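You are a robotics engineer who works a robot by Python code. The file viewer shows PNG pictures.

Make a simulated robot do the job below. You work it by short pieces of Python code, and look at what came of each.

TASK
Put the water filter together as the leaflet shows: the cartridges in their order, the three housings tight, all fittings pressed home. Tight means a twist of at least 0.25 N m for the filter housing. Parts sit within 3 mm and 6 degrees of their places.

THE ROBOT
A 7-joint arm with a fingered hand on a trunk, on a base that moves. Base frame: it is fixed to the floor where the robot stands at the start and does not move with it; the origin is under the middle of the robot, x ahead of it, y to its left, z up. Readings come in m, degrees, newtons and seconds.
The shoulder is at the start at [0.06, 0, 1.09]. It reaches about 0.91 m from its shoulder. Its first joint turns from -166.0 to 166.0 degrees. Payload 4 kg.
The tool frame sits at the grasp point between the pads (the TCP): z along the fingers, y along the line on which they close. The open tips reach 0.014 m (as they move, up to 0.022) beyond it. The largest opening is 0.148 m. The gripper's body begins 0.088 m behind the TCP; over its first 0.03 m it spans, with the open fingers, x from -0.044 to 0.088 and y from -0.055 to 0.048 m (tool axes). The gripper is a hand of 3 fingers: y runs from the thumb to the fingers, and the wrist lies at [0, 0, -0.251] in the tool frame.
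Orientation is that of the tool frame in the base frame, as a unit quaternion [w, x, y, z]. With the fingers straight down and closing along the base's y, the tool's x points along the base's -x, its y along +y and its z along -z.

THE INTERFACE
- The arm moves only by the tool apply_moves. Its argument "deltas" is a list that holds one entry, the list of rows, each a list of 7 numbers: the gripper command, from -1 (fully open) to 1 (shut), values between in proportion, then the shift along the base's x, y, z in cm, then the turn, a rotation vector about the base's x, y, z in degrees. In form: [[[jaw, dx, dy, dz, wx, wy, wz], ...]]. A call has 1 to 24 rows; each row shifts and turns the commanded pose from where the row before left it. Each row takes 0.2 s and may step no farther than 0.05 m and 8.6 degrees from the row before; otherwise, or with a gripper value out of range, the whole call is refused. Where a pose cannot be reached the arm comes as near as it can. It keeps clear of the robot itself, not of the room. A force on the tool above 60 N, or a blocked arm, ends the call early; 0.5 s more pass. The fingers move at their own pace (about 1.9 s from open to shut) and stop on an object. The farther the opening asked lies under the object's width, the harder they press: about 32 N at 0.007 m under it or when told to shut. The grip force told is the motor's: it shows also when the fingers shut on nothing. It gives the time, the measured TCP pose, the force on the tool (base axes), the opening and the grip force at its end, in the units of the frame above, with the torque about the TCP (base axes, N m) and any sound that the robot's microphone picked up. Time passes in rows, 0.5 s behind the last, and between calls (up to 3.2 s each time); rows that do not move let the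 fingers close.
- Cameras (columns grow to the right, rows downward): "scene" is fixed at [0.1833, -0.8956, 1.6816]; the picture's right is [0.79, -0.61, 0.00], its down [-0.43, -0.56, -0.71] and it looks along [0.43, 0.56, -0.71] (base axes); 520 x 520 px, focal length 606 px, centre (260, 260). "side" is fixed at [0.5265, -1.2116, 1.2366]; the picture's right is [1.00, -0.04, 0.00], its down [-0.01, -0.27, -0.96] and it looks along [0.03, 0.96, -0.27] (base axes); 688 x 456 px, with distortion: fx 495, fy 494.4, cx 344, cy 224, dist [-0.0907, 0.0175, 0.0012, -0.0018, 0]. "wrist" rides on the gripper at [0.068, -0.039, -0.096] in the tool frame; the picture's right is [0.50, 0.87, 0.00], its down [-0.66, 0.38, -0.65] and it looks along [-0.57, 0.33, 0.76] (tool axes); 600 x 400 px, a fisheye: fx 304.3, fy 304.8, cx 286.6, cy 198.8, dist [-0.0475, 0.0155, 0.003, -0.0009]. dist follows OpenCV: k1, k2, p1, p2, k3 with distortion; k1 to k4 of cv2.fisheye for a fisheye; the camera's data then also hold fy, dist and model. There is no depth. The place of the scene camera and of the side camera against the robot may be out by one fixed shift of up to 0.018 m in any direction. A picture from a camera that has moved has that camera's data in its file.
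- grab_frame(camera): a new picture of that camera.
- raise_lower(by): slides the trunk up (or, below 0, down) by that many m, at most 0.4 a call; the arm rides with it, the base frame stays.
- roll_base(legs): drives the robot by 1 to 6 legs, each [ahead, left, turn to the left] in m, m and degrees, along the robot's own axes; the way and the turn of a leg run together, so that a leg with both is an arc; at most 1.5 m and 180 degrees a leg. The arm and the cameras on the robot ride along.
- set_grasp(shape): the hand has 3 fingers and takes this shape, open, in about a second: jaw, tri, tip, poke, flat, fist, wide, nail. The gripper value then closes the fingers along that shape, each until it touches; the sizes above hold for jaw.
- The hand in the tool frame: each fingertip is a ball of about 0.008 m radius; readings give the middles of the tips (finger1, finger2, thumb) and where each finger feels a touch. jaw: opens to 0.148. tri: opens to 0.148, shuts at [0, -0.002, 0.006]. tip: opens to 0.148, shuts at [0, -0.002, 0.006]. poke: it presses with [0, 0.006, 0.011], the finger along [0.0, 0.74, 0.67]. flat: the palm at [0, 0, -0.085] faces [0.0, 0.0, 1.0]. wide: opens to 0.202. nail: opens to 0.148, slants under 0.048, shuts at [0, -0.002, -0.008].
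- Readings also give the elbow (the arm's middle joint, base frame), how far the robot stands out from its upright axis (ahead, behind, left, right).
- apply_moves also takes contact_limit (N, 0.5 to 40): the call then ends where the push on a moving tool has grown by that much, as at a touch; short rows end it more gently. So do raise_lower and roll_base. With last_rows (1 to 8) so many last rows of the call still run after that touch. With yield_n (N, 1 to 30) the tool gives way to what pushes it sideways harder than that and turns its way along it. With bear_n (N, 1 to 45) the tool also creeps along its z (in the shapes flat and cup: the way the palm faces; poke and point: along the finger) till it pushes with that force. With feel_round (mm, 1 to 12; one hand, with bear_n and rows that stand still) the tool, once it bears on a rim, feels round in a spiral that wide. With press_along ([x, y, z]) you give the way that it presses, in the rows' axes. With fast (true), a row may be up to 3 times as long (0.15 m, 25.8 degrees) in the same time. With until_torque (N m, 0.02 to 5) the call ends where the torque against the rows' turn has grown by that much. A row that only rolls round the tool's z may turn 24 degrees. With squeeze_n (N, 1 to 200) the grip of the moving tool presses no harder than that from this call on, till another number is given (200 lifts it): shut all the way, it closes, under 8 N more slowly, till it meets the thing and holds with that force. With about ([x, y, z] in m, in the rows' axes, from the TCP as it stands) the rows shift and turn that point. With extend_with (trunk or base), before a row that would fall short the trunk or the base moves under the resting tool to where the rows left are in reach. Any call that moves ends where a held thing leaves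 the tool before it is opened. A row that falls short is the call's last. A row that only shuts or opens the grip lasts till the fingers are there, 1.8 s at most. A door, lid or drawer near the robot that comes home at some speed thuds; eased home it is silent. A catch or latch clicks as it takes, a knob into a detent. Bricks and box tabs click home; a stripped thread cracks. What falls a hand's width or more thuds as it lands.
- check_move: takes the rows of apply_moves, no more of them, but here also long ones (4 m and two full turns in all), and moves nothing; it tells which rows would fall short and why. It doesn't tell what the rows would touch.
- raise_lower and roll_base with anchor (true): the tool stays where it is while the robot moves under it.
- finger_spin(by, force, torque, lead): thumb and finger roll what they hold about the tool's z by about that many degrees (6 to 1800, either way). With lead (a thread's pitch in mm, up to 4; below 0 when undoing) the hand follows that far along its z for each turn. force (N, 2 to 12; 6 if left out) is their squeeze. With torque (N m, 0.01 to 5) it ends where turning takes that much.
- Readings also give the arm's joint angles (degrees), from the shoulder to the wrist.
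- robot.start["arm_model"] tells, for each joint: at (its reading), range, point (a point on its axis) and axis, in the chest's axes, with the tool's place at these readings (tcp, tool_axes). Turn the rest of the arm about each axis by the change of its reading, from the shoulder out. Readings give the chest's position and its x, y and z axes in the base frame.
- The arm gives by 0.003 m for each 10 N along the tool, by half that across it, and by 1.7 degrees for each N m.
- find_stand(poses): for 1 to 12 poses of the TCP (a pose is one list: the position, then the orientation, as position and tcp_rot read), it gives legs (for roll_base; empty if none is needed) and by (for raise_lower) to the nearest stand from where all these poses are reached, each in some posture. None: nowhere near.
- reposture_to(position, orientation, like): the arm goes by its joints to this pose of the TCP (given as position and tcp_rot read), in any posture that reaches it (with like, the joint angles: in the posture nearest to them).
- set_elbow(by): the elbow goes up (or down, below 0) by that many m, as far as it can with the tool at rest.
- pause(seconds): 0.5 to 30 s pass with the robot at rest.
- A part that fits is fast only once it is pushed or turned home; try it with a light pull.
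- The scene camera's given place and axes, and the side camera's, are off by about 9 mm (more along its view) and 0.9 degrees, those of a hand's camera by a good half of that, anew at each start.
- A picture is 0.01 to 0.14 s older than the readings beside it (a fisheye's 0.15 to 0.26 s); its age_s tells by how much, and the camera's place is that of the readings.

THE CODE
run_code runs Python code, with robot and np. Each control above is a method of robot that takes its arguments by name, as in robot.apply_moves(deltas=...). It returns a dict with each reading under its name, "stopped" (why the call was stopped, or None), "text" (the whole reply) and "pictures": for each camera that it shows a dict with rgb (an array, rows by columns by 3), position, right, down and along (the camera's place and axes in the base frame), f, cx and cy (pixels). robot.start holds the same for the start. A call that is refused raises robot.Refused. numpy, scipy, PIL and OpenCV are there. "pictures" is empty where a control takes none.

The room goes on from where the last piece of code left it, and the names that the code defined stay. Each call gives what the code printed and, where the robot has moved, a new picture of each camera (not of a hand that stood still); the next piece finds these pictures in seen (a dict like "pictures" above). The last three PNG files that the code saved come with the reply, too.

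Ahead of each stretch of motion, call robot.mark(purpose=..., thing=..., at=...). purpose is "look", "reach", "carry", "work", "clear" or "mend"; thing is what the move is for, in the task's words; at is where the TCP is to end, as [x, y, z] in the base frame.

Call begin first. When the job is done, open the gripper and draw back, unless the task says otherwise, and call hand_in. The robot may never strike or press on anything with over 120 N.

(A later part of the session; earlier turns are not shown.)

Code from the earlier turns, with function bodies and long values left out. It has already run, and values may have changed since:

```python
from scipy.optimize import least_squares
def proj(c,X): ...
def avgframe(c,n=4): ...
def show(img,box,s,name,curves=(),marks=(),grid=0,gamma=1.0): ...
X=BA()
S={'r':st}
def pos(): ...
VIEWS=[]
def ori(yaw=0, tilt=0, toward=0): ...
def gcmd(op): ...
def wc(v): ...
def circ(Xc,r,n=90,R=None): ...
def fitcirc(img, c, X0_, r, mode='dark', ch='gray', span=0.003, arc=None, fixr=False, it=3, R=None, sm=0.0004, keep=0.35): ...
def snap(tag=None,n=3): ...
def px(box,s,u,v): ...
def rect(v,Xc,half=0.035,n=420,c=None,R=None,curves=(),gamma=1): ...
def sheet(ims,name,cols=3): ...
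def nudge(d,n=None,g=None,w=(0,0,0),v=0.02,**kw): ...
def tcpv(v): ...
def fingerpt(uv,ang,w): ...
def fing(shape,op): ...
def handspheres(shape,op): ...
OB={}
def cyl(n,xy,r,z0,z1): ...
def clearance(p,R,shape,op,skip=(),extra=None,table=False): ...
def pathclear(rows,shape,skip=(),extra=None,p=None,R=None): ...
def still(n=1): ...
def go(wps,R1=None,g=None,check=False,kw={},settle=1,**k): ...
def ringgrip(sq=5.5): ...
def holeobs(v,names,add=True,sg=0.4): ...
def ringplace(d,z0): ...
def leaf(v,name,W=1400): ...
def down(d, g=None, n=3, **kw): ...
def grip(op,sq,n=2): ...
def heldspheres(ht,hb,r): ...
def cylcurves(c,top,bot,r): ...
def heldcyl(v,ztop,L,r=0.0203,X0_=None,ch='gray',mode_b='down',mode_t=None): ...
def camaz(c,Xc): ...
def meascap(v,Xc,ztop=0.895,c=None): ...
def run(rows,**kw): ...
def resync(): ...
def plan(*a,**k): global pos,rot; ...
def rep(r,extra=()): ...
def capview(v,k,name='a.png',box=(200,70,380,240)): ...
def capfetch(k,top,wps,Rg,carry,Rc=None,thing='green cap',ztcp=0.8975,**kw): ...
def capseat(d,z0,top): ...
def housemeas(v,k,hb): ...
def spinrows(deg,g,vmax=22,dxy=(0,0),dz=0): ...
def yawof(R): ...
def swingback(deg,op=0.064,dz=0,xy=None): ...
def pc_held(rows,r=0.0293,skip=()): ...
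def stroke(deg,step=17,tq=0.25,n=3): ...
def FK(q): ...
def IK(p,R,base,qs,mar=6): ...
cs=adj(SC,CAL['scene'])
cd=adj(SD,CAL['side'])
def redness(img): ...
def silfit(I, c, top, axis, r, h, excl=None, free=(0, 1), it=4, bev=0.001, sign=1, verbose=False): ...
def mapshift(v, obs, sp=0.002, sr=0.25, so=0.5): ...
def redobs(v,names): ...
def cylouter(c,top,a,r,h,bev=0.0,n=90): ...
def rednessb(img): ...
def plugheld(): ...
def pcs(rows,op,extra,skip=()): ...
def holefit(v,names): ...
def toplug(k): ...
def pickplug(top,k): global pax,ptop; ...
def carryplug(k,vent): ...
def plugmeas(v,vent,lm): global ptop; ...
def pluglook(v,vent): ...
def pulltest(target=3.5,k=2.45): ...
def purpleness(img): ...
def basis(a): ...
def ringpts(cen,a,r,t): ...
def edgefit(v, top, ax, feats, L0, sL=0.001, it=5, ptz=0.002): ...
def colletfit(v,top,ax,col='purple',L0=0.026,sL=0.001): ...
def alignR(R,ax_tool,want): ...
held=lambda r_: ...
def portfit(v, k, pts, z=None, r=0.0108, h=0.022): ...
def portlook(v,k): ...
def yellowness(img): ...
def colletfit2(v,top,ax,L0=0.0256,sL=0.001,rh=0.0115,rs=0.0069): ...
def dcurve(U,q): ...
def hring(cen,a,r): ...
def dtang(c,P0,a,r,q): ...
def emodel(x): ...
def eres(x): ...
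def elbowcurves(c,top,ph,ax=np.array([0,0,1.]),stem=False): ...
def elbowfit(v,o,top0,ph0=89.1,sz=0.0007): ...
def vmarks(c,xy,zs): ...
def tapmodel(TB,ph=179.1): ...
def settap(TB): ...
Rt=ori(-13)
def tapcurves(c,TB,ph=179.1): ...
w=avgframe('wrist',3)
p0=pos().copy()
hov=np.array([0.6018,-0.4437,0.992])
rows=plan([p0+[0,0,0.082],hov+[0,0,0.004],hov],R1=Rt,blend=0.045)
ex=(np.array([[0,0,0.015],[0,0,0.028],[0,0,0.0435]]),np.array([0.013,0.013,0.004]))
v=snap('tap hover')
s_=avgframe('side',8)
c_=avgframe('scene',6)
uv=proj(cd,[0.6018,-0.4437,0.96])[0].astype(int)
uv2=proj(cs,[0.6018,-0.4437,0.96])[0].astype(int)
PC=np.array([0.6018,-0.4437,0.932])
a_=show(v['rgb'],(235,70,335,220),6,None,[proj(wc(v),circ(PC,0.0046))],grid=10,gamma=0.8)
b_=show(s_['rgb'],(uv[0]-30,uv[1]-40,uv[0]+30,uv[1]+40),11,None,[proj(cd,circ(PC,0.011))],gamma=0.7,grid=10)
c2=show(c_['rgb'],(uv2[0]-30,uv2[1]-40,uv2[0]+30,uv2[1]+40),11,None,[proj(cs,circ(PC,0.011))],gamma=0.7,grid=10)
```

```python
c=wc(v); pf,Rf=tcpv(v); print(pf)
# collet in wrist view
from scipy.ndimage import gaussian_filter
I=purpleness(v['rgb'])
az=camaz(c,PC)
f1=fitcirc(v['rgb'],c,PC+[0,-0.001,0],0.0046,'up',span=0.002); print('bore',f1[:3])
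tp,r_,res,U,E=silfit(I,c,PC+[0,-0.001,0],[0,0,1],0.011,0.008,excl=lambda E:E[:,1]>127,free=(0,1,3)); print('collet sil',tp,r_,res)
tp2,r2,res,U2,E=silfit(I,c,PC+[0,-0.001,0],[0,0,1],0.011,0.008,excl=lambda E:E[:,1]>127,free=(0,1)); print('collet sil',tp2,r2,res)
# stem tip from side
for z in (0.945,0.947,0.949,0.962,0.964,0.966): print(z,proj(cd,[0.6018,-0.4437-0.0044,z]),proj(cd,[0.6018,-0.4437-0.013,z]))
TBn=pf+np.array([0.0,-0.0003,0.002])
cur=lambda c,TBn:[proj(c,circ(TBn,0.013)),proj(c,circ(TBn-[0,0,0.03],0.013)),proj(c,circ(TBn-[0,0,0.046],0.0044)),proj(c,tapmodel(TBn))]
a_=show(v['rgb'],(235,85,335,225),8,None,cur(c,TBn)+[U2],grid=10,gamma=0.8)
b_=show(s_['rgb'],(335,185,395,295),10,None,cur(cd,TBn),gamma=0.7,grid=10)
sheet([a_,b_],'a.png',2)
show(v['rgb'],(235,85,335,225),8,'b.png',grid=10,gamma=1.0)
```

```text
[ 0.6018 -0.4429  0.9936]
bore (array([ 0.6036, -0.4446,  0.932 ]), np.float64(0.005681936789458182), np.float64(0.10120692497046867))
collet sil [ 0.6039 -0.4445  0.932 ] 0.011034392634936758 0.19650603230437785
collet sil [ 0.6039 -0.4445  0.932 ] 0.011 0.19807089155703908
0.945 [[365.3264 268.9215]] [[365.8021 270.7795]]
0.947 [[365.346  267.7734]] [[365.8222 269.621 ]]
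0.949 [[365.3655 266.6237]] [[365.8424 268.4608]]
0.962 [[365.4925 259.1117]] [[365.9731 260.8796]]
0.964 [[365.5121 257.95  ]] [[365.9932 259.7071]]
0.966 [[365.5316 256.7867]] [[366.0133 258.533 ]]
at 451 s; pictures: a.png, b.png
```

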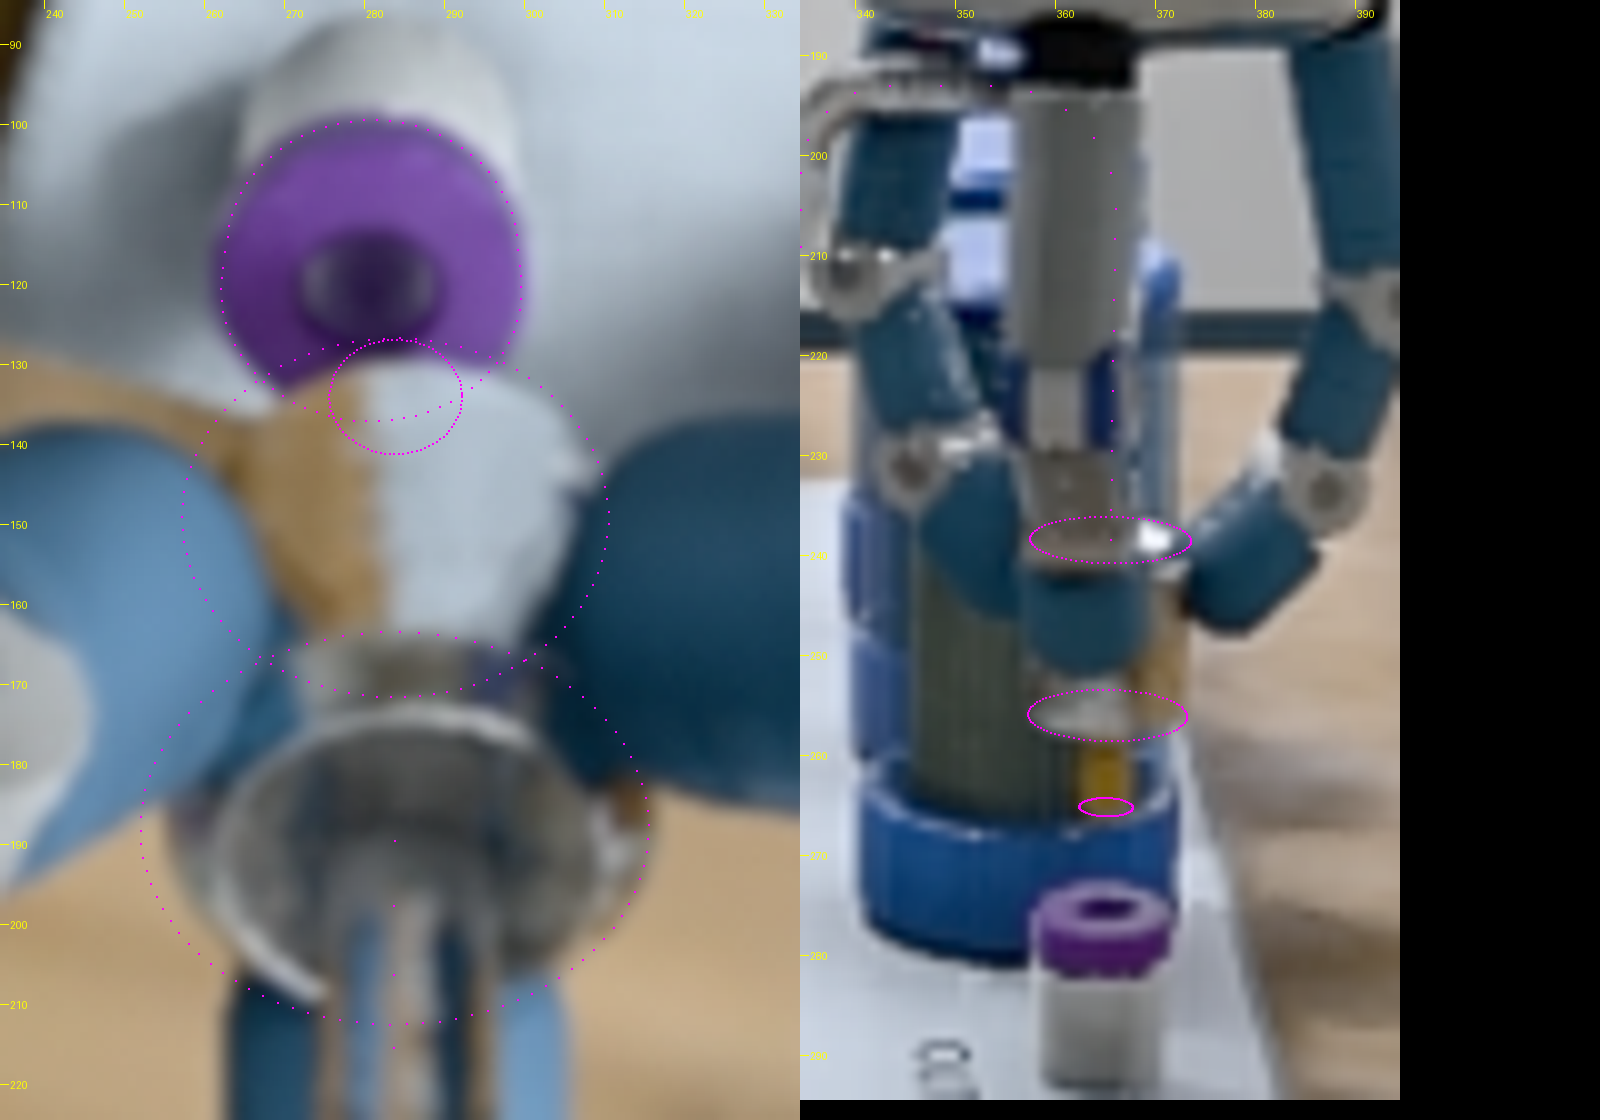

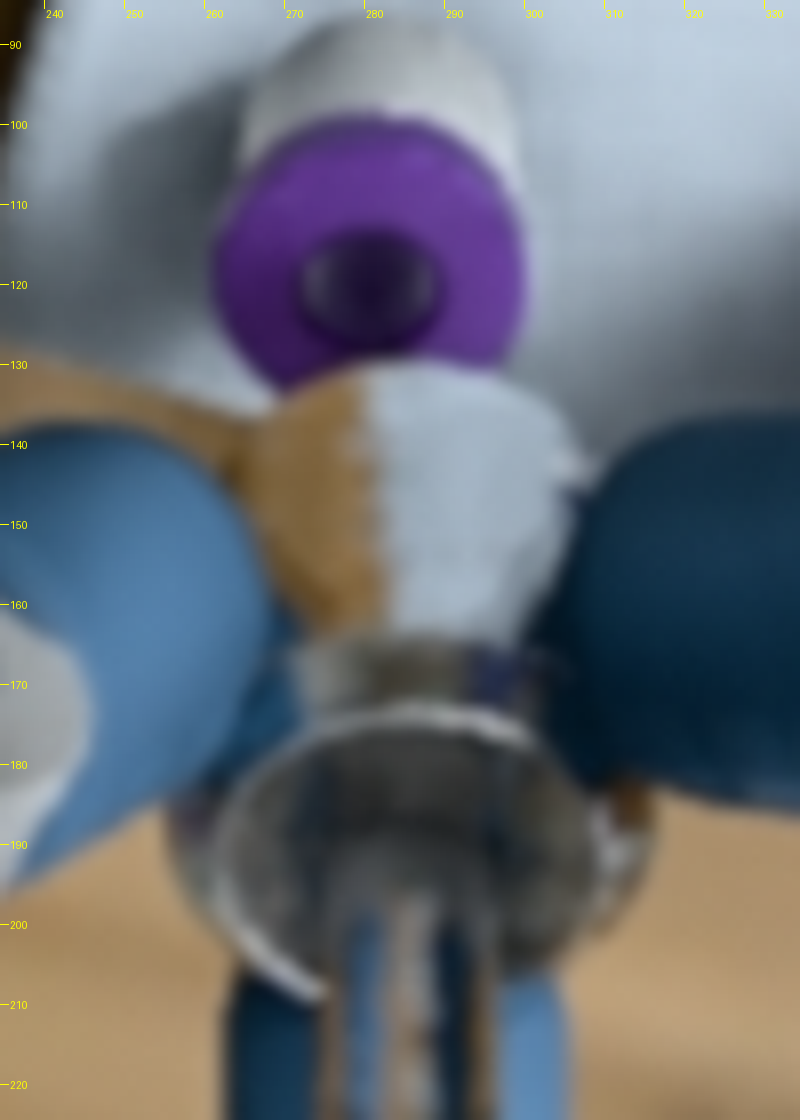

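```python
from scipy.ndimage import map_coordinates, gaussian_filter1d
def rowedge(I,us,v0,v1,sign):
    out=[]
    for u in us:
        s=np.arange(v0,v1,0.1); pr=map_coordinates(I,[s,0*s+u],order=3); q=sign*gaussian_filter1d(pr,7,order=1); j=q[10:-10].argmax()+10; out.append((u,s[j]))
    return np.array(out)
def coledge(I,vs,u0,u1,sign):
    out=[]
    for v_ in vs:
        s=np.arange(u0,u1,0.1); pr=map_coordinates(I,[0*s+v_,s],order=3); q=sign*gaussian_filter1d(pr,7,order=1); j=q[10:-10].argmax()+10; out.append((s[j],v_))
    return np.array(out)
G=v['rgb'].astype(float); Gg=G[...,1]
Eb=rowedge(Gg,np.arange(270,298,2.),125,138,1); print(Eb.T)
EL=coledge(G[...,0]-G[...,2],[190,193,196,199],252,263,-1); ER=coledge(G.mean(2),[188,191,194,197],309,321,1); print(EL.T,ER.T)
def fitbody(rb):
    def f(x):
        top=pf+[x[0]*.001,x[1]*.001,-0.001]; bot=pf+[x[2]*.001,x[3]*.001,-0.0266]
        Ub=proj(c,circ(bot,rb,360)); Ut=proj(c,circ(top,rb,360))
        return np.r_[[dcurve(Ub,q) for q in Eb],[dcurve(Ut,q) for q in np.r_[EL,ER]],(x[0]-x[2])/1.0,(x[1]-x[3])/1.0]
    o=least_squares(f,np.zeros(4)); print(rb,np.round(o.x,2),np.round(o.fun,1)); return o.x
for rb in (0.012,0.0125,0.013): xb=fitbody(rb)
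# side: stem and bore centroids
Sg=s_['rgb'].astype(float); Y=yellowness(s_['rgb']); Pp=purpleness(s_['rgb'])
print('stem',coledge(Y,[261,262,263,264],359,366,1)[:,0],coledge(Y,[261,262,263,264],365,371,-1)[:,0])
print('collet',coledge(Pp,[278,279,280],355,362,1)[:,0],coledge(Pp,[278,279,280],368,375,-1)[:,0])
print('bore',coledge(Sg.mean(2),[275,275.5,276],359,366,-1)[:,0],coledge(Sg.mean(2),[275,275.5,276],365,371,1)[:,0])
print(proj(cd,[[0.6018,-0.4437,0.955],[0.6018,-0.4437,0.93],[0.6028,-0.4437,0.93]]))
```

```text
[[270.  272.  274.  276.  278.  280.  282.  284.  286.  288.  290.  292.  294.  296. ]
 [133.5 132.9 132.1 131.1 130.4 129.9 129.8 129.6 129.5 129.6 129.9 130.5 130.9 130.9]]
[[255.5 256.5 257.3 260.1]
 [190.  193.  196.  199. ]] [[316.5 310.  315.3 314. ]
 [188.  191.  194.  197. ]]
0.012 [ 2.11  1.01 -0.44  0.26] [ 0.5 -0.  -0.2  0.   0.1  0.2 -0.   0.   0.1  0.1  0.1 -0.1 -0.   0.7  1.4  1.   1.3  0.3  2.7 -3.5  2.4  2.3  2.6  0.7]
0.0125 [1.27 0.7  0.01 0.46] [ 0.3 -0.1 -0.2  0.   0.1  0.2 -0.   0.   0.1  0.1  0.  -0.2 -0.1  0.6  0.3  0.1  0.7 -0.1  1.6 -4.2  1.8  2.   1.3  0.2]
0.013 [0.26 0.34 0.46 0.66] [ 0.2 -0.2 -0.3 -0.1  0.1  0.1 -0.  -0.   0.1  0.1 -0.  -0.3 -0.2  0.4 -0.6 -0.4  0.4  0.1  0.6 -4.6  1.5  1.9 -0.2 -0.3]
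stem [361.7 361.7 361.6 361.5] [367.8 367.9 367.9 367.6]
collet [358.9 359.1 359.1] [371.4 371.2 370.8]
bore [362.6 362.5 362.4] [368.1 368.  367.7]
[[365.183  262.2555]
 [364.9421 276.5057]
 [365.5446 276.4965]]
at 451 s; pictures: none, as the robot has not moved
```

```python
r=run(down([0.0010,-0.0024,-0.0135],n=3)+still(1))
def taplook(tag):
    global v,s_,c,pf
    v=snap(tag); s_=avgframe('side',10); c_=avgframe('scene',6); c=wc(v); pf,Rf=tcpv(v)
    uv=proj(cd,[0.6018,-0.4437,0.945])[0].astype(int); uv2=proj(cs,[0.6018,-0.4437,0.945])[0].astype(int)
    a_=show(v['rgb'],(245,85,325,205),7.5,None,grid=10,gamma=0.8)
    b_=show(s_['rgb'],(uv[0]-20,uv[1]-30,uv[0]+20,uv[1]+30),15,None,gamma=0.7,grid=10)
    c2=show(c_['rgb'],(uv2[0]-20,uv2[1]-30,uv2[0]+20,uv2[1]+30),15,None,gamma=0.7,grid=10)
    sheet([a_,b_,c2],'a.png',3)
taplook('tap low')
I=purpleness(v['rgb'])
tp2,r2,res,U2,E=silfit(I,c,PC+[0.001,-0.001,0],[0,0,1],0.011,0.008,excl=lambda E:E[:,1]>126,free=(0,1)); print('collet sil',tp2,r2,res,'rel',np.round((tp2-pf)*1000-[0.4,0.6,0],2))
Y=yellowness(s_['rgb']); Pp=purpleness(s_['rgb'])
print('stem',coledge(Y,[268,269,270,271],359,366,1)[:,0],coledge(Y,[268,269,270,271],365,371,-1)[:,0])
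print('collet',coledge(Pp,[278,279,280],355,362,1)[:,0],coledge(Pp,[278,279,280],368,375,-1)[:,0])
```

```text
t=452.4 p=[0.6021, -0.4462, 0.9798] q=[-0.001, 0.113, 0.994, 0.001] F=[0.4, 0.1, -1.0] M=[-0.04, 0.0, -0.03] op=0.0221 gf=18.0 j=[38.6, 33.2, 26.8, 101.7, -18.8, 49.7, -80.2]
   >> touch: [[0.0103, 0.0072, 0.0049], [-0.0124, 0.0067, 0.0059], [0.0002, -0.0118, 0.0046]]
view 131 tap low tcp fused [ 0.6016 -0.4465  0.9794]
collet sil [ 0.6018 -0.4447  0.932 ] 0.011 0.30374951622681556 rel [ -0.2    1.21 -47.44]
stem [363.1 362.7 362.6 362.6] [368.  367.8 368.  368. ]
collet [359.1 359.  359.1] [371.3 371.2 370.7]
at 452 s; pictures: scene, wrist, side, a.png
```

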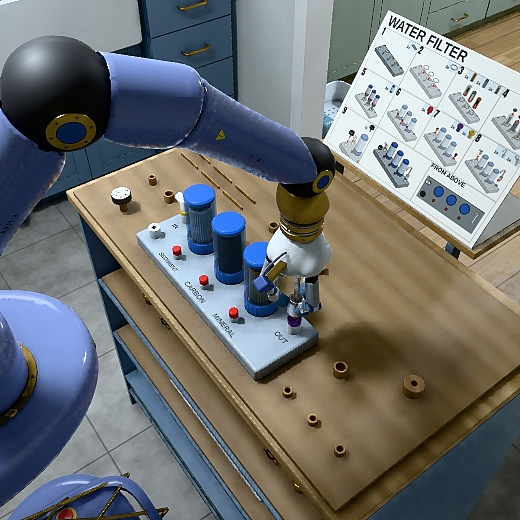

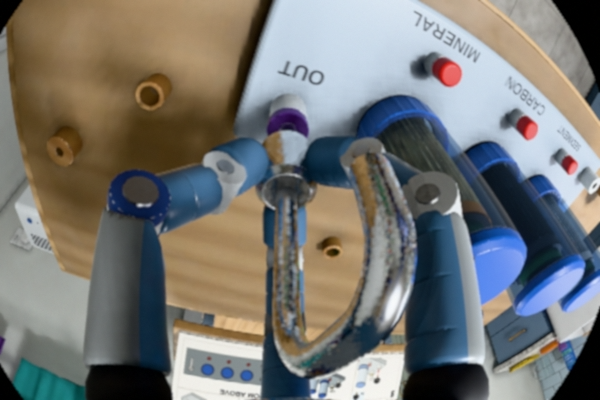

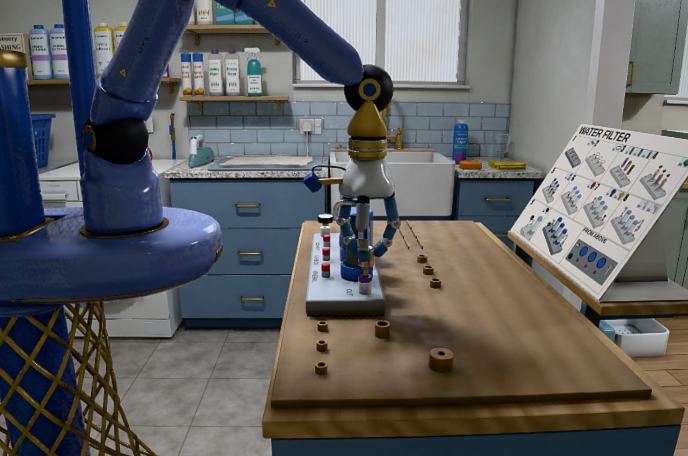

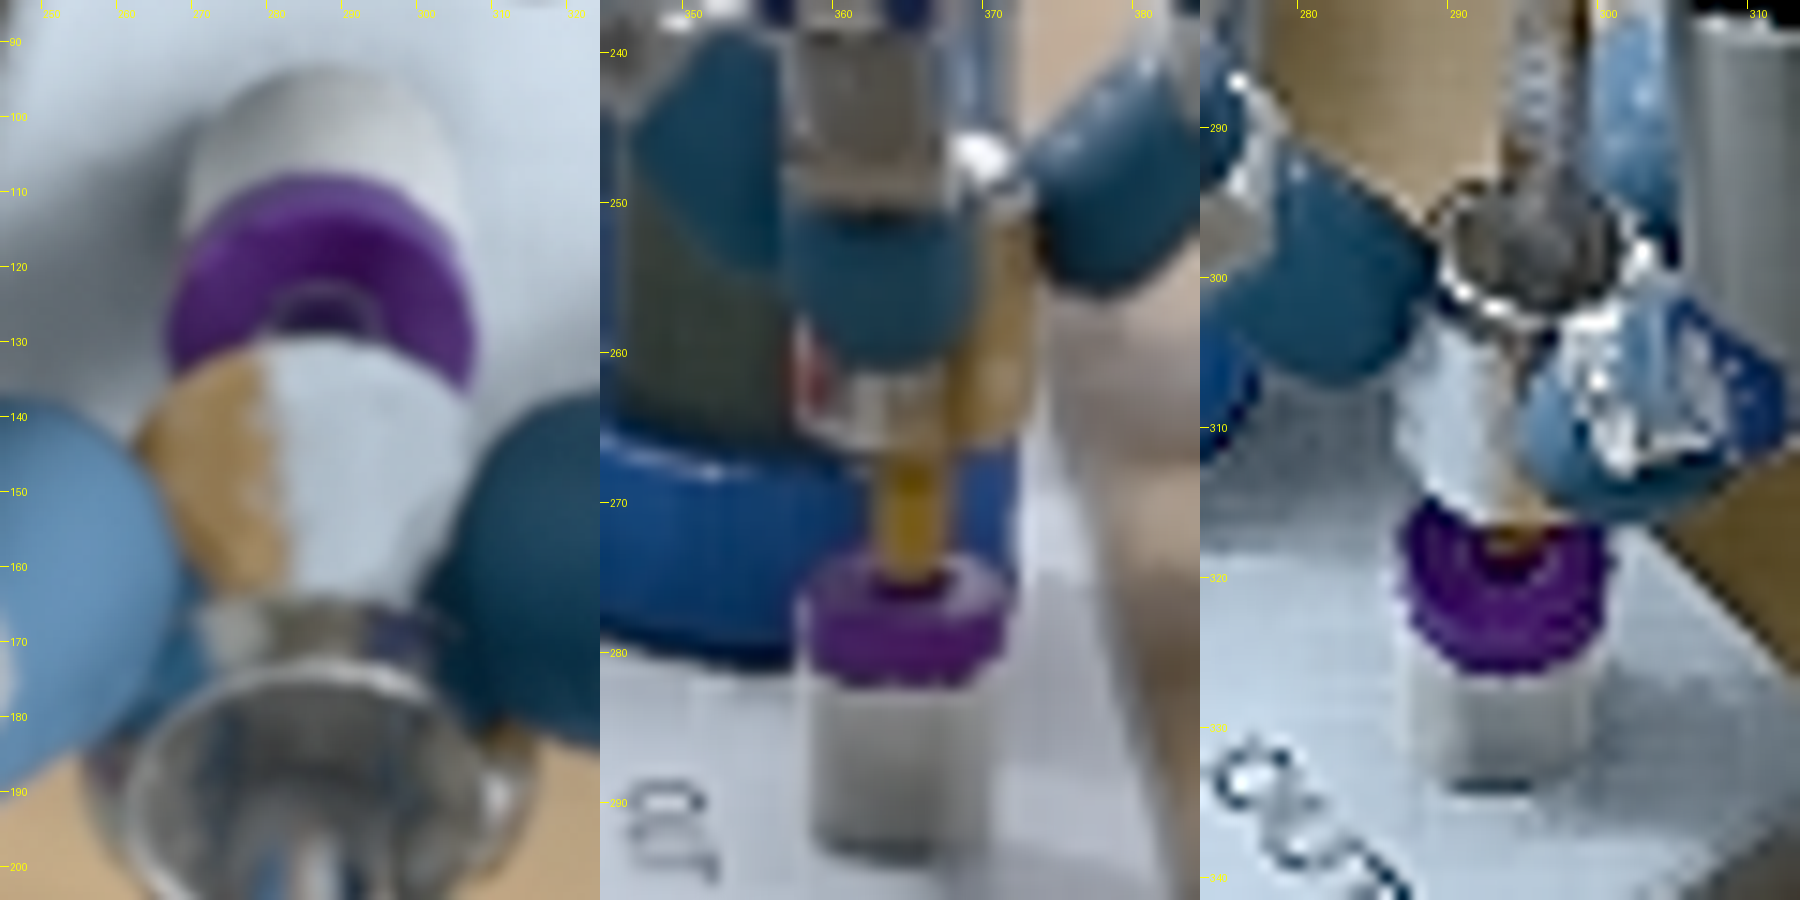

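```python
robot.mark(purpose='work',thing='press the tap home into the purple collet',at=[0.602,-0.445,0.9585])
rows=[[1,0.0,0.09,-0.1,0,0,0],[1,0,0.02,-0.25,0,0,0]]+[[1,0,0,-0.4,0,0,0]]*4+[[1,0,0,-0.25,0,0,0]]
r=run(rows+still(2),contact_limit=6)
taplook('tap in')
```

```text
t=454.6 p=[0.6005, -0.4465, 0.9603] q=[0.0, 0.113, 0.994, 0.0] F=[-0.8, 0.6, 2.0] M=[-0.01, -0.03, 0.0] op=0.0218 gf=18.3 j=[37.7, 35.0, 25.8, 102.7, -19.9, 46.9, -79.1]
   >> touch: [[0.0106, 0.0073, 0.0044], [-0.0125, 0.0082, 0.0045], [0.0001, -0.0125, 0.0051]]
   >> heard: snap
   >> stopped in row 8: the force on the tool changed by as much as was asked; the commanded pose now lies on the row's line, as far along as the tool got
view 132 tap in tcp fused [ 0.6013 -0.4459  0.9601]
at 455 s; pictures: scene, wrist, side, a.png
```

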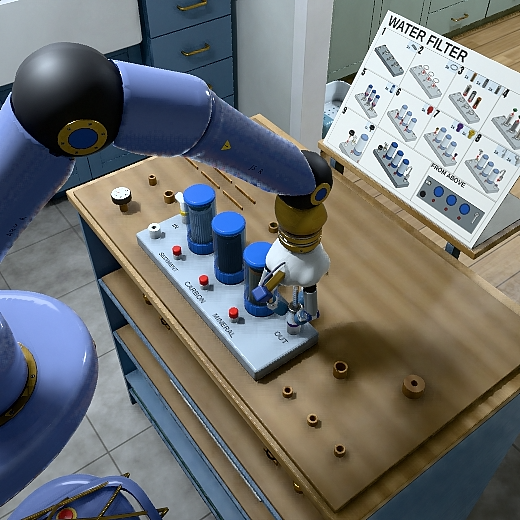

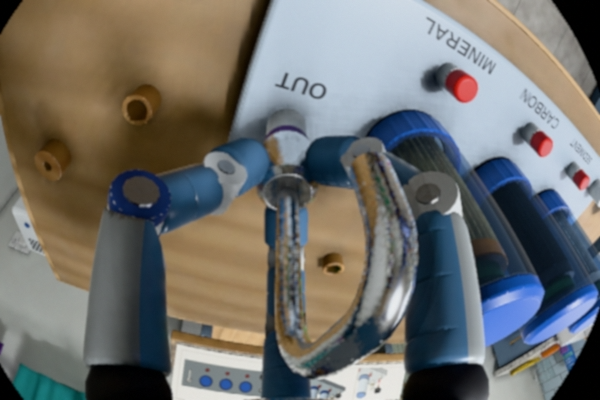

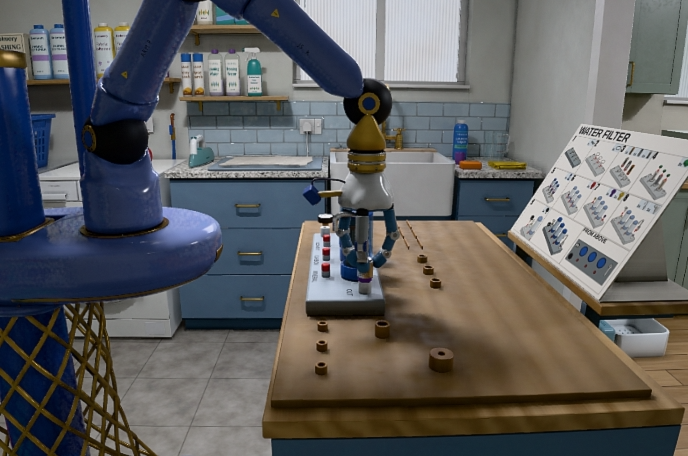

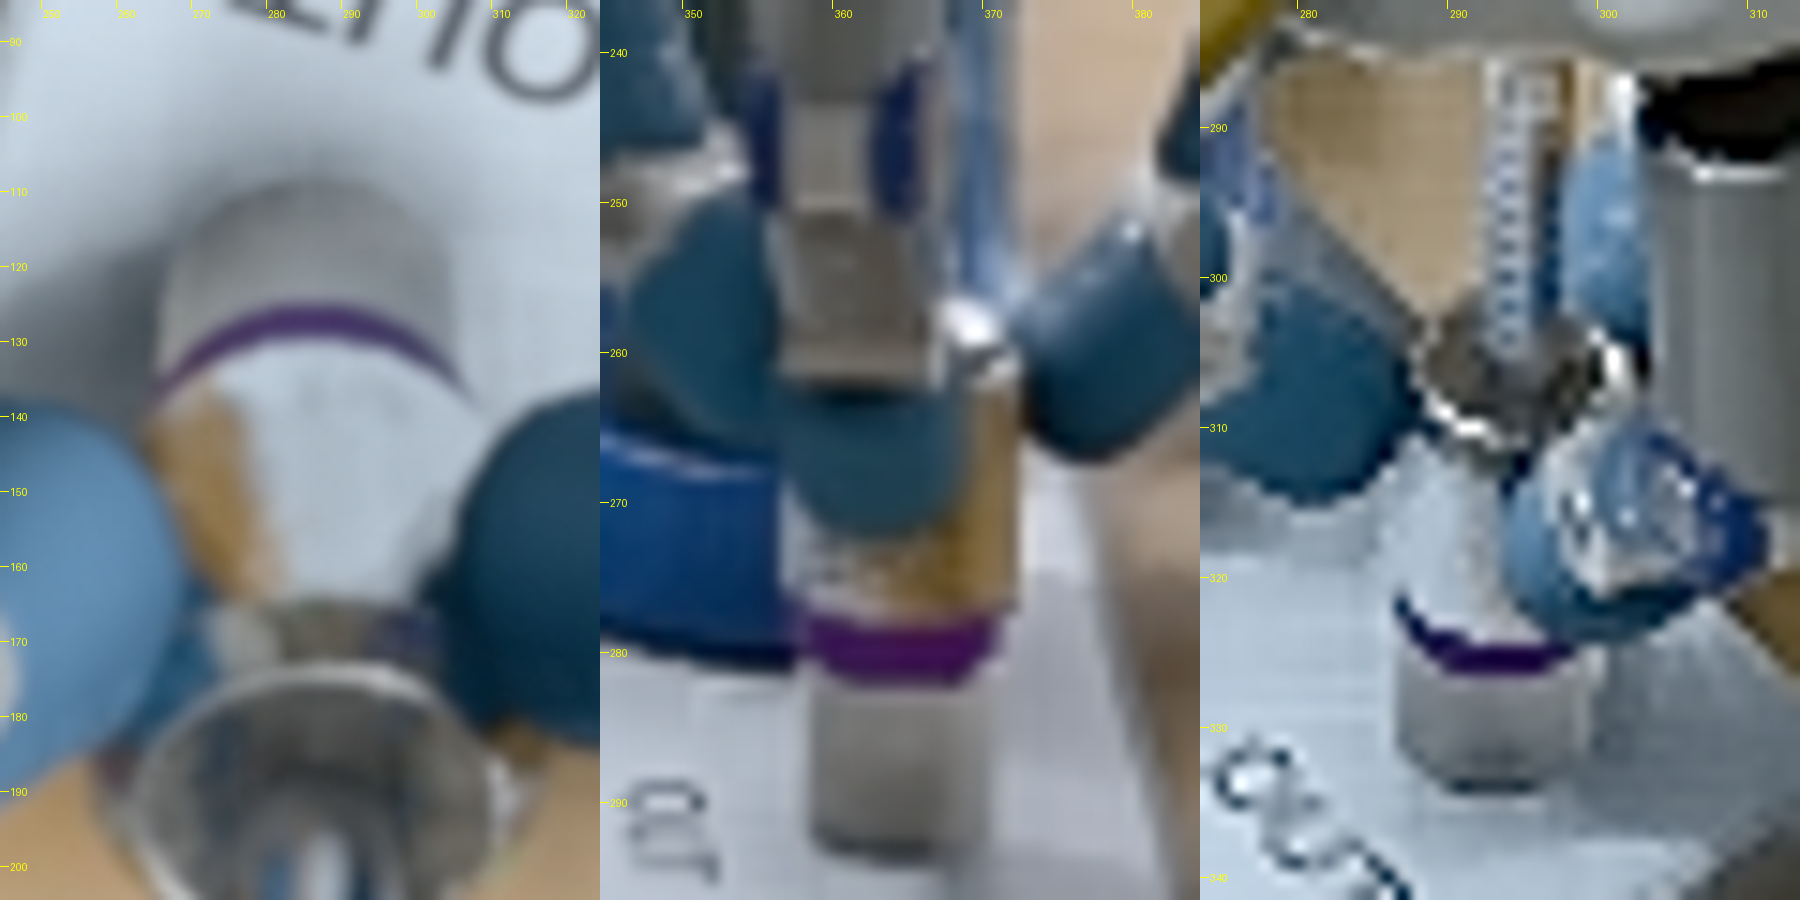

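```python
z0=pos()[2]
f=pulltest(4.0); print('pull',f,'dz',pos()[2]-z0)
taplook('tap pull')
```

```text
t=455.6 p=[0.5998, -0.4442, 0.961] q=[-0.001, 0.113, 0.994, 0.0] F=[-0.5, 0.6, -7.6] M=[0.02, -0.03, 0.01] op=0.0218 gf=18.3 j=[37.8, 34.9, 25.9, 102.7, -19.9, 47.0, -79.2]
   >> mean force: [-0.83, 0.42, -7.45]
   >> touch: [[0.0113, 0.0066, 0.0054], [-0.0124, 0.0077, 0.0056], [-0.0001, -0.0107, 0.0047]]
pull -7.45 dz 0.0006999999999999229
view 133 tap pull tcp fused [ 0.6002 -0.4443  0.961 ]
at 456 s; pictures: scene, wrist, side, a.png
```

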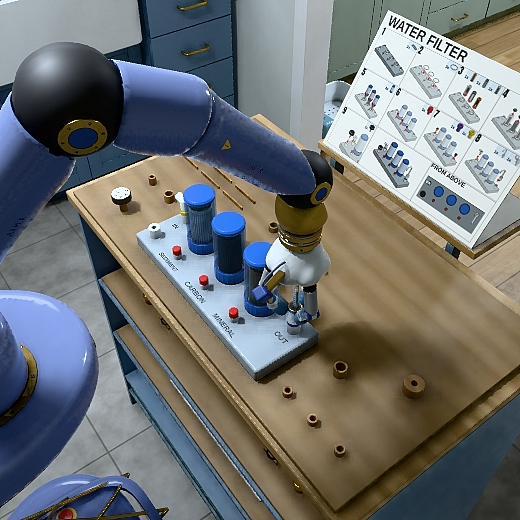

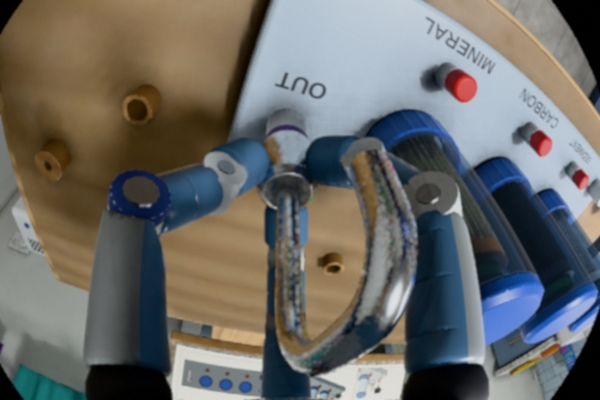

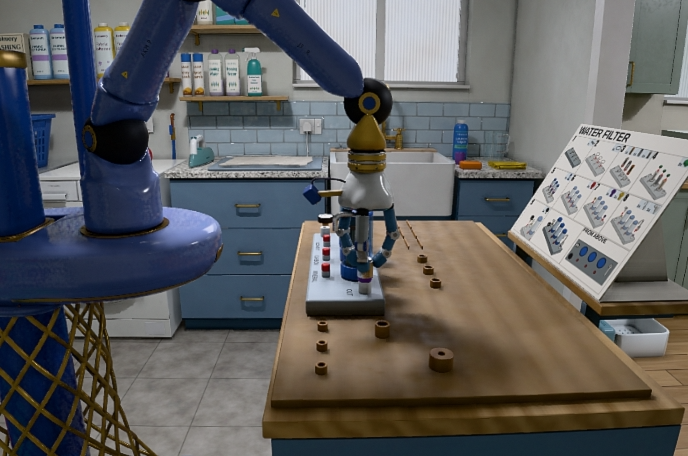

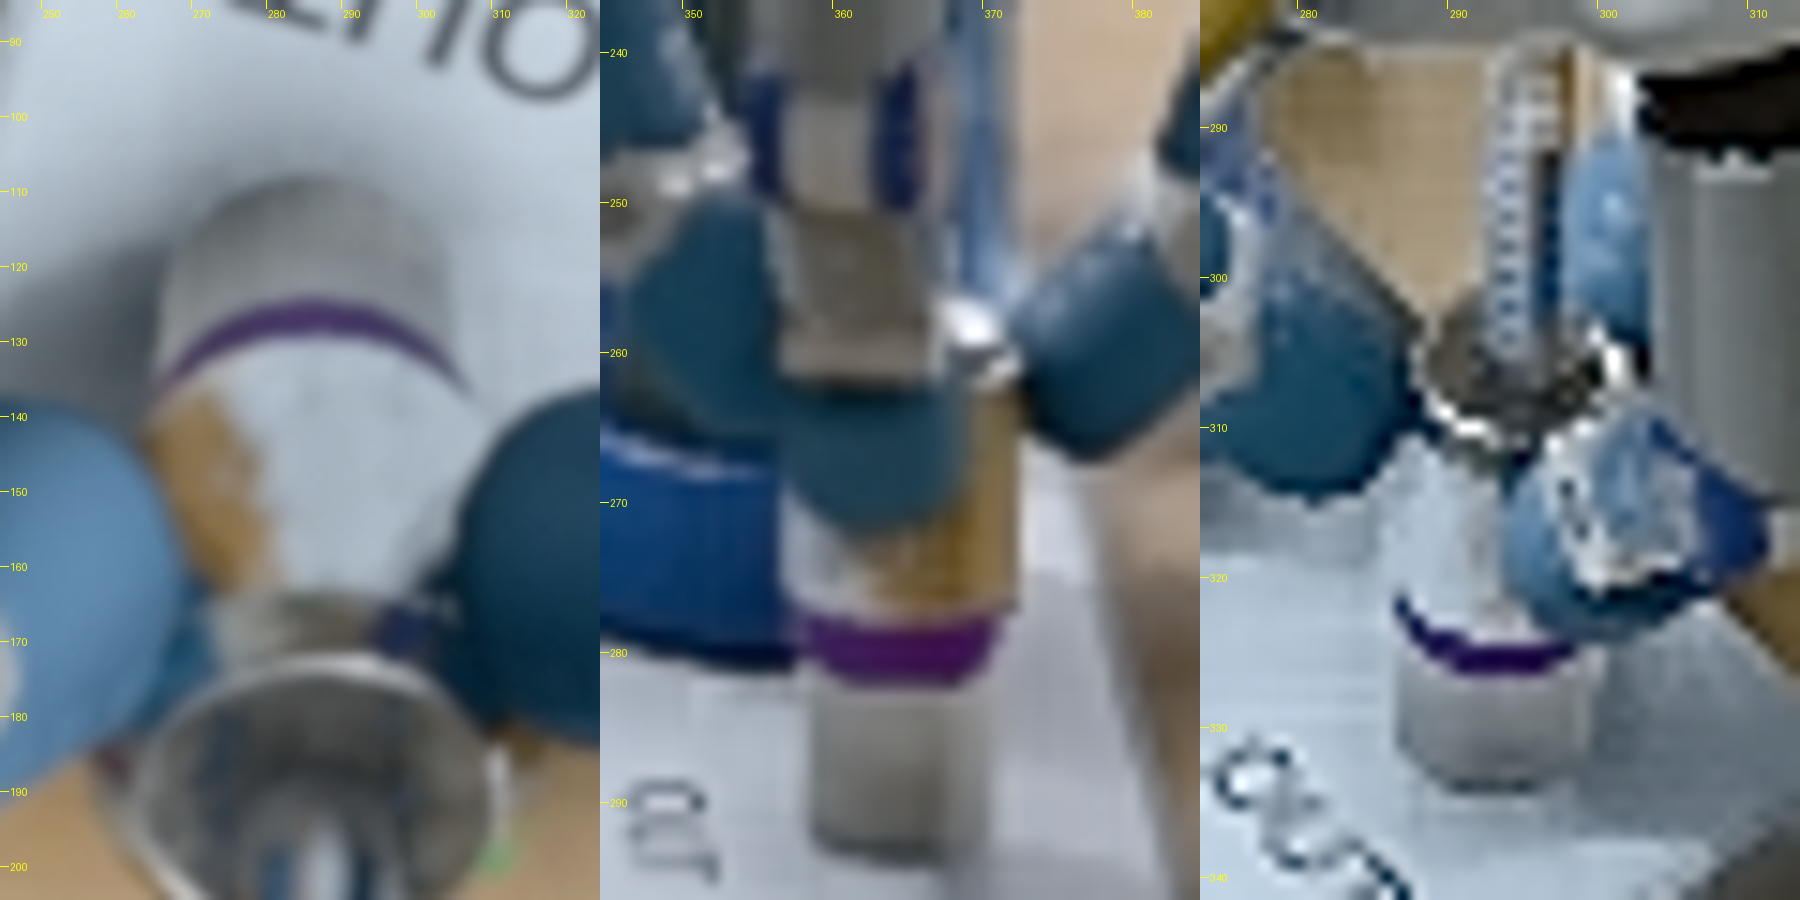

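```python
s_=avgframe('side',12); c_=avgframe('scene',12)
uv=proj(cd,X['gauge'])[0].astype(int); uv2=proj(cs,X['gauge'])[0].astype(int); print(uv,uv2,OB['gauge'],OB['portG'],OB['portIN'],OB['nozzle'])
b_=show(s_['rgb'],(uv[0]-20,uv[1]-10,uv[0]+20,uv[1]+40),16,None,[proj(cd,circ(X['gauge'],0.019)),proj(cd,circ(X['portG'],0.011))],gamma=0.7,grid=10)
c2=show(c_['rgb'],(uv2[0]-20,uv2[1]-18,uv2[0]+50,uv2[1]+52),12,None,[proj(cs,circ(X['gauge'],0.019)),proj(cs,circ(X['portG'],0.011))],gamma=0.8,grid=10)
sheet([b_,c2],'a.png',2)
show(c_['rgb'],(325,95,520,240),9,'b.png',gamma=1.2)
print([ (i,vv['tag']) for i,vv in enumerate(VIEWS) if i>100])
```

```text
[324 215] [120 192] (0.54067366545984, 0.0223674366935472, 0.02, 0.872, 0.917) (0.5377825437607441, -0.11183674860158184, 0.011, 0.902, 0.924) (0.607895069965258, -0.11322285514297174, 0.011, 0.902, 0.956) (0.607895069965258, -0.09522285514297174, 0.009, 0.94, 0.956)
[(101, 'purple regrip'), (102, 'purple pull'), (103, 'purple clear'), (104, 'purple seat2'), (105, 'purple press3'), (106, 'purple ease'), (107, 'purple pull2'), (108, 'purple before firm'), (109, 'purple firm'), (110, 'yellow hover'), (111, 'yellow gripped'), (112, 'yellow over IN'), (113, 'yellow touch'), (114, 'yellow press'), (115, 'yellow before firm'), (116, 'yellow re-hover'), (117, 'yellow touch2'), (118, 'yellow released'), (119, 'yellow firm'), (120, 'elbow hover'), (121, 'elbow around'), (122, 'elbow soft'), (123, 'elbow over IN'), (124, 'elbow over IN 2'), (125, 'elbow touch'), (126, 'elbow pull'), (127, 'elbow pull2'), (128, 'tap hover'), (129, 'tap gripped'), (130, 'tap hover'), (131, 'tap low'), (132, 'tap in'), (133, 'tap pull')]
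at 456 s; pictures: a.png, b.png
```

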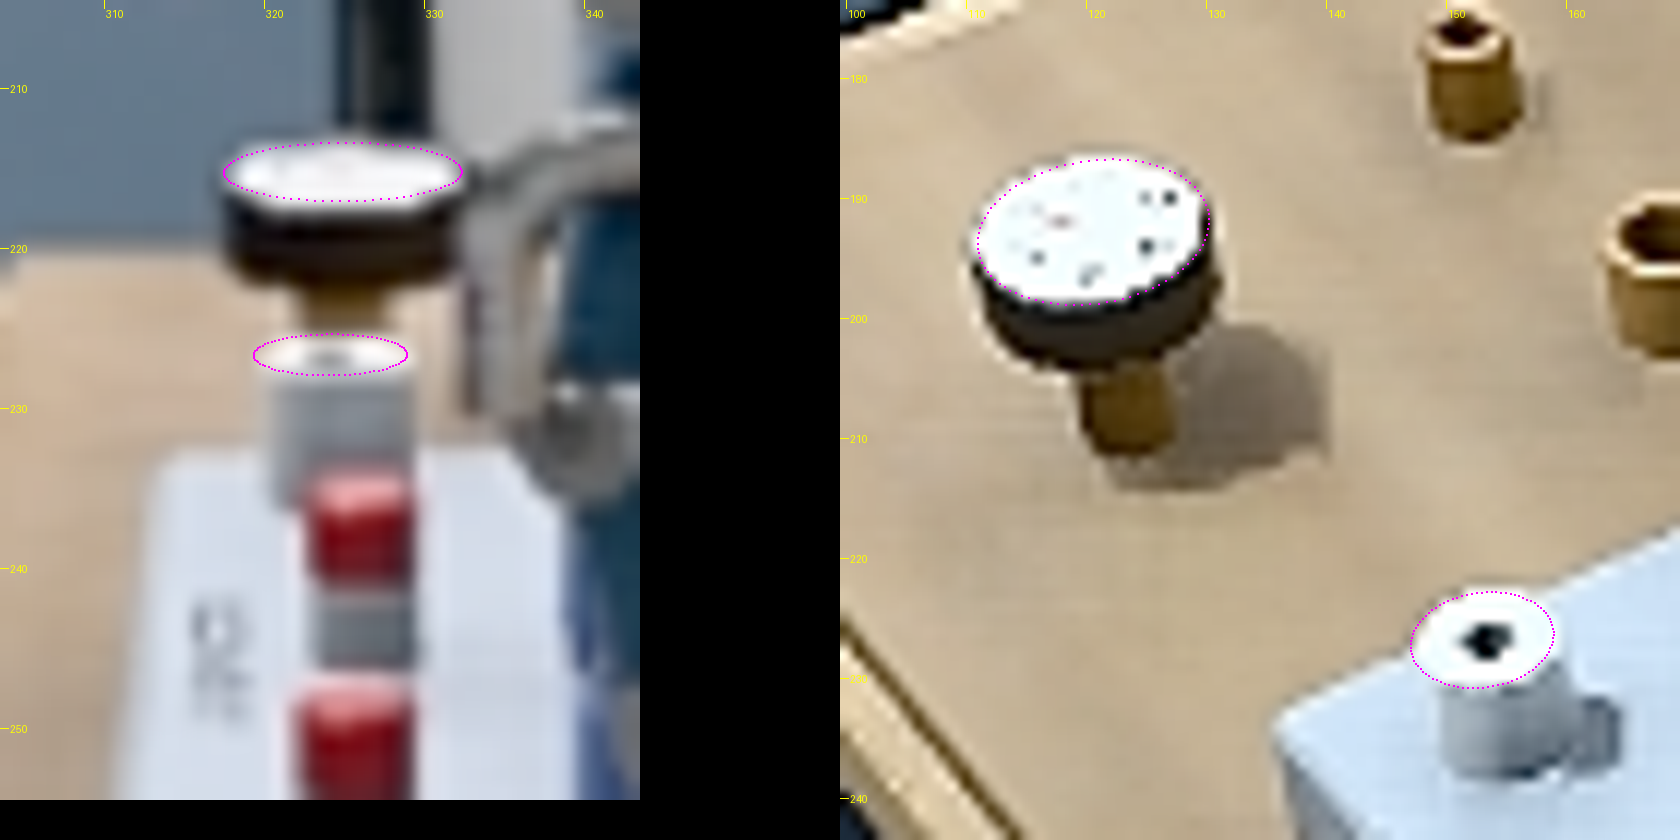

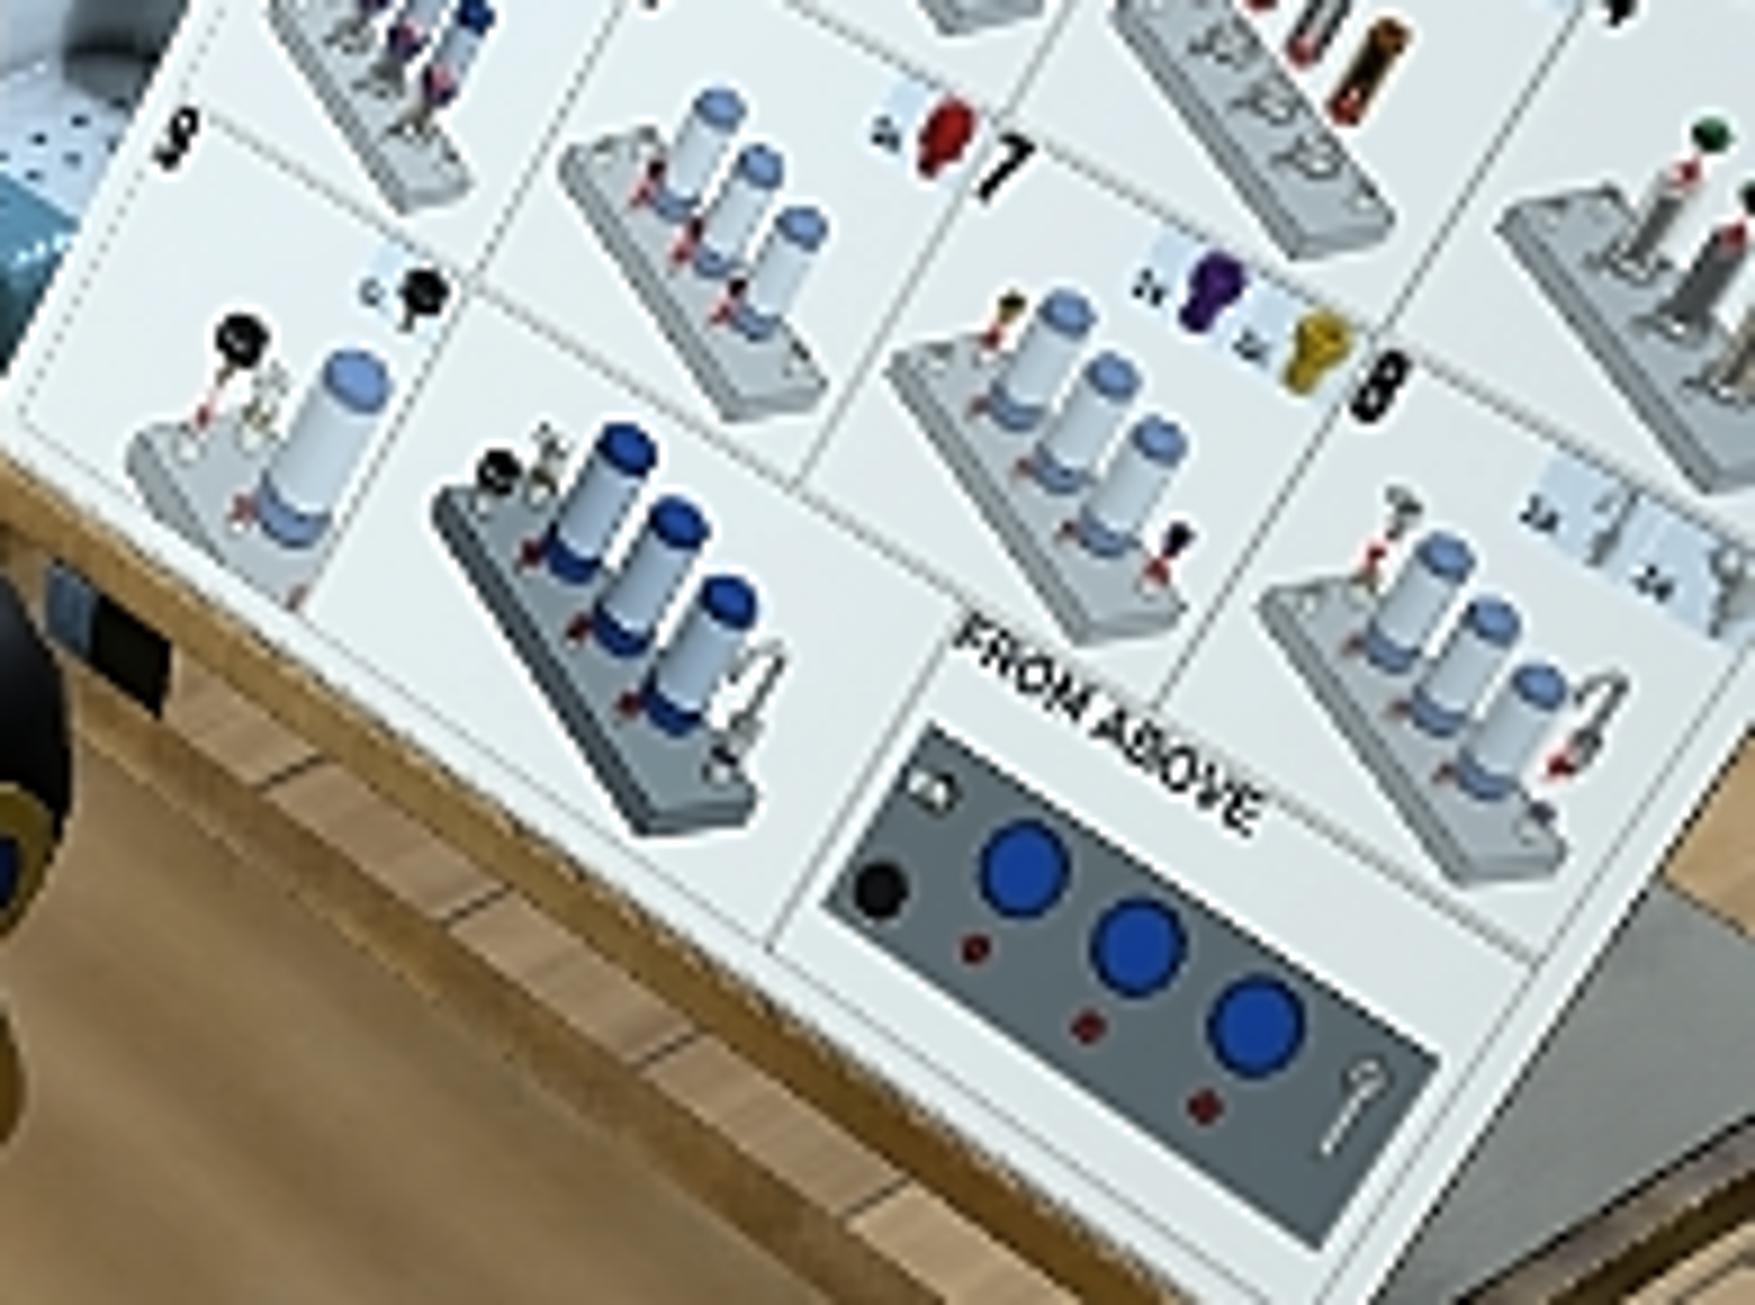

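```python
TBi=np.array([0.6012,-0.4445,0.962]); settap(TBi)
for yaw in (-30,-20,-13,0,10):
    print(yaw,[clearance([0.5377,-0.1116,z],ori(yaw),'tip',op,skip=('portG',))[0] for z,op in ((0.95,0.04),(0.95,0.058),(0.945,0.058))], clearance([0.5409,0.0219,0.915],ori(yaw),'tip',0.062,skip=('gauge',))[0])
p0=pos().copy(); hovG=np.array([0.5409,0.0219,0.936])
g0=S['g']; S['g']=gcmd(0.046)
rows=plan([p0+[0,0,0.135],[0.556,-0.09,1.062],hovG+[0,0,0.05],hovG],R1=ori(-13),g=gcmd(0.062),gspan=(0.4,0.8),blend=0.04); S['g']=g0
print(len(rows),pathclear(rows,'tip'),pathclear(rows[3:],'tip',p=p0+np.sum([np.array(a[1:4])/100 for a in rows[:3]],0),skip=('gauge',)))
print(np.round(np.array(rows),2)); print(robot.check_move(deltas=[rows[:24]])['text'])
```

```text
-30 [(0.0108, 'portIN', 'f22'), (0.0045, 'portIN', 'f22'), (0.0016, 'portIN', 'f22')] (0.0408, 'hold_y', 'f22')
-20 [(0.0124, 'portIN', 'f22'), (0.0066, 'portIN', 'f22'), (0.0042, 'portIN', 'f22')] (0.045, 'hold_y', 'f22')
-13 [(0.0145, 'nozzle', 'f22'), (0.0077, 'nozzle', 'f22'), (0.0054, 'nozzle', 'f22')] (0.0444, 'hold_e', 'f22')
0 [(0.0178, 'nozzle', 'f22'), (0.0123, 'nozzle', 'f22'), (0.0105, 'nozzle', 'f22')] (0.0445, 'hold_e', 'f22')
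10 [(0.014, 'H1', 'th1'), (0.0117, 'H1', 'th1'), (0.0117, 'H1', 'th1')] (0.0468, 'hold_e', 'f22')
18 (0.0077, 'tapbody', 'f22', 0) (0.0106, 'tap17', 'f12', 0)
[[ 0.38 -0.01  0.02  1.09  0.    0.   -0.  ]
 [ 0.38 -0.01  0.04  2.18  0.    0.   -0.  ]
 [ 0.38 -0.02  0.06  3.27  0.    0.   -0.  ]
 [ 0.38 -0.05  0.28  4.34  0.    0.   -0.  ]
 [ 0.38 -0.43  3.38  2.08  0.    0.   -0.  ]
 [ 0.38 -0.53  4.31 -0.39  0.    0.   -0.  ]
 [ 0.38 -0.53  4.31 -0.41  0.    0.   -0.  ]
 [ 0.36 -0.53  4.31 -0.41  0.    0.   -0.  ]
 [ 0.32 -0.53  4.31 -0.41  0.    0.   -0.  ]
 [ 0.29 -0.53  4.31 -0.41  0.    0.   -0.  ]
 [ 0.25 -0.53  4.31 -0.41  0.    0.   -0.  ]
 [ 0.22 -0.53  4.29 -0.57  0.    0.   -0.  ]
 [ 0.18 -0.52  4.01 -1.61  0.    0.   -0.  ]
 [ 0.16 -0.49  3.61 -2.4   0.    0.   -0.  ]
 [ 0.16 -0.47  3.48 -2.57  0.    0.   -0.  ]
 [ 0.16 -0.22  1.65 -2.77  0.    0.   -0.  ]
 [ 0.16 -0.02  0.16 -2.17  0.    0.   -0.  ]
 [ 0.16  0.    0.   -1.09  0.    0.   -0.  ]]
every row is in reach
fingertips at the last pose, as now bent (base frame): [[0.529, 0.035, 0.931], [0.559, 0.029, 0.93], [0.538, 0.007, 0.931]]
at 456 s; pictures: scene, wrist, side
```

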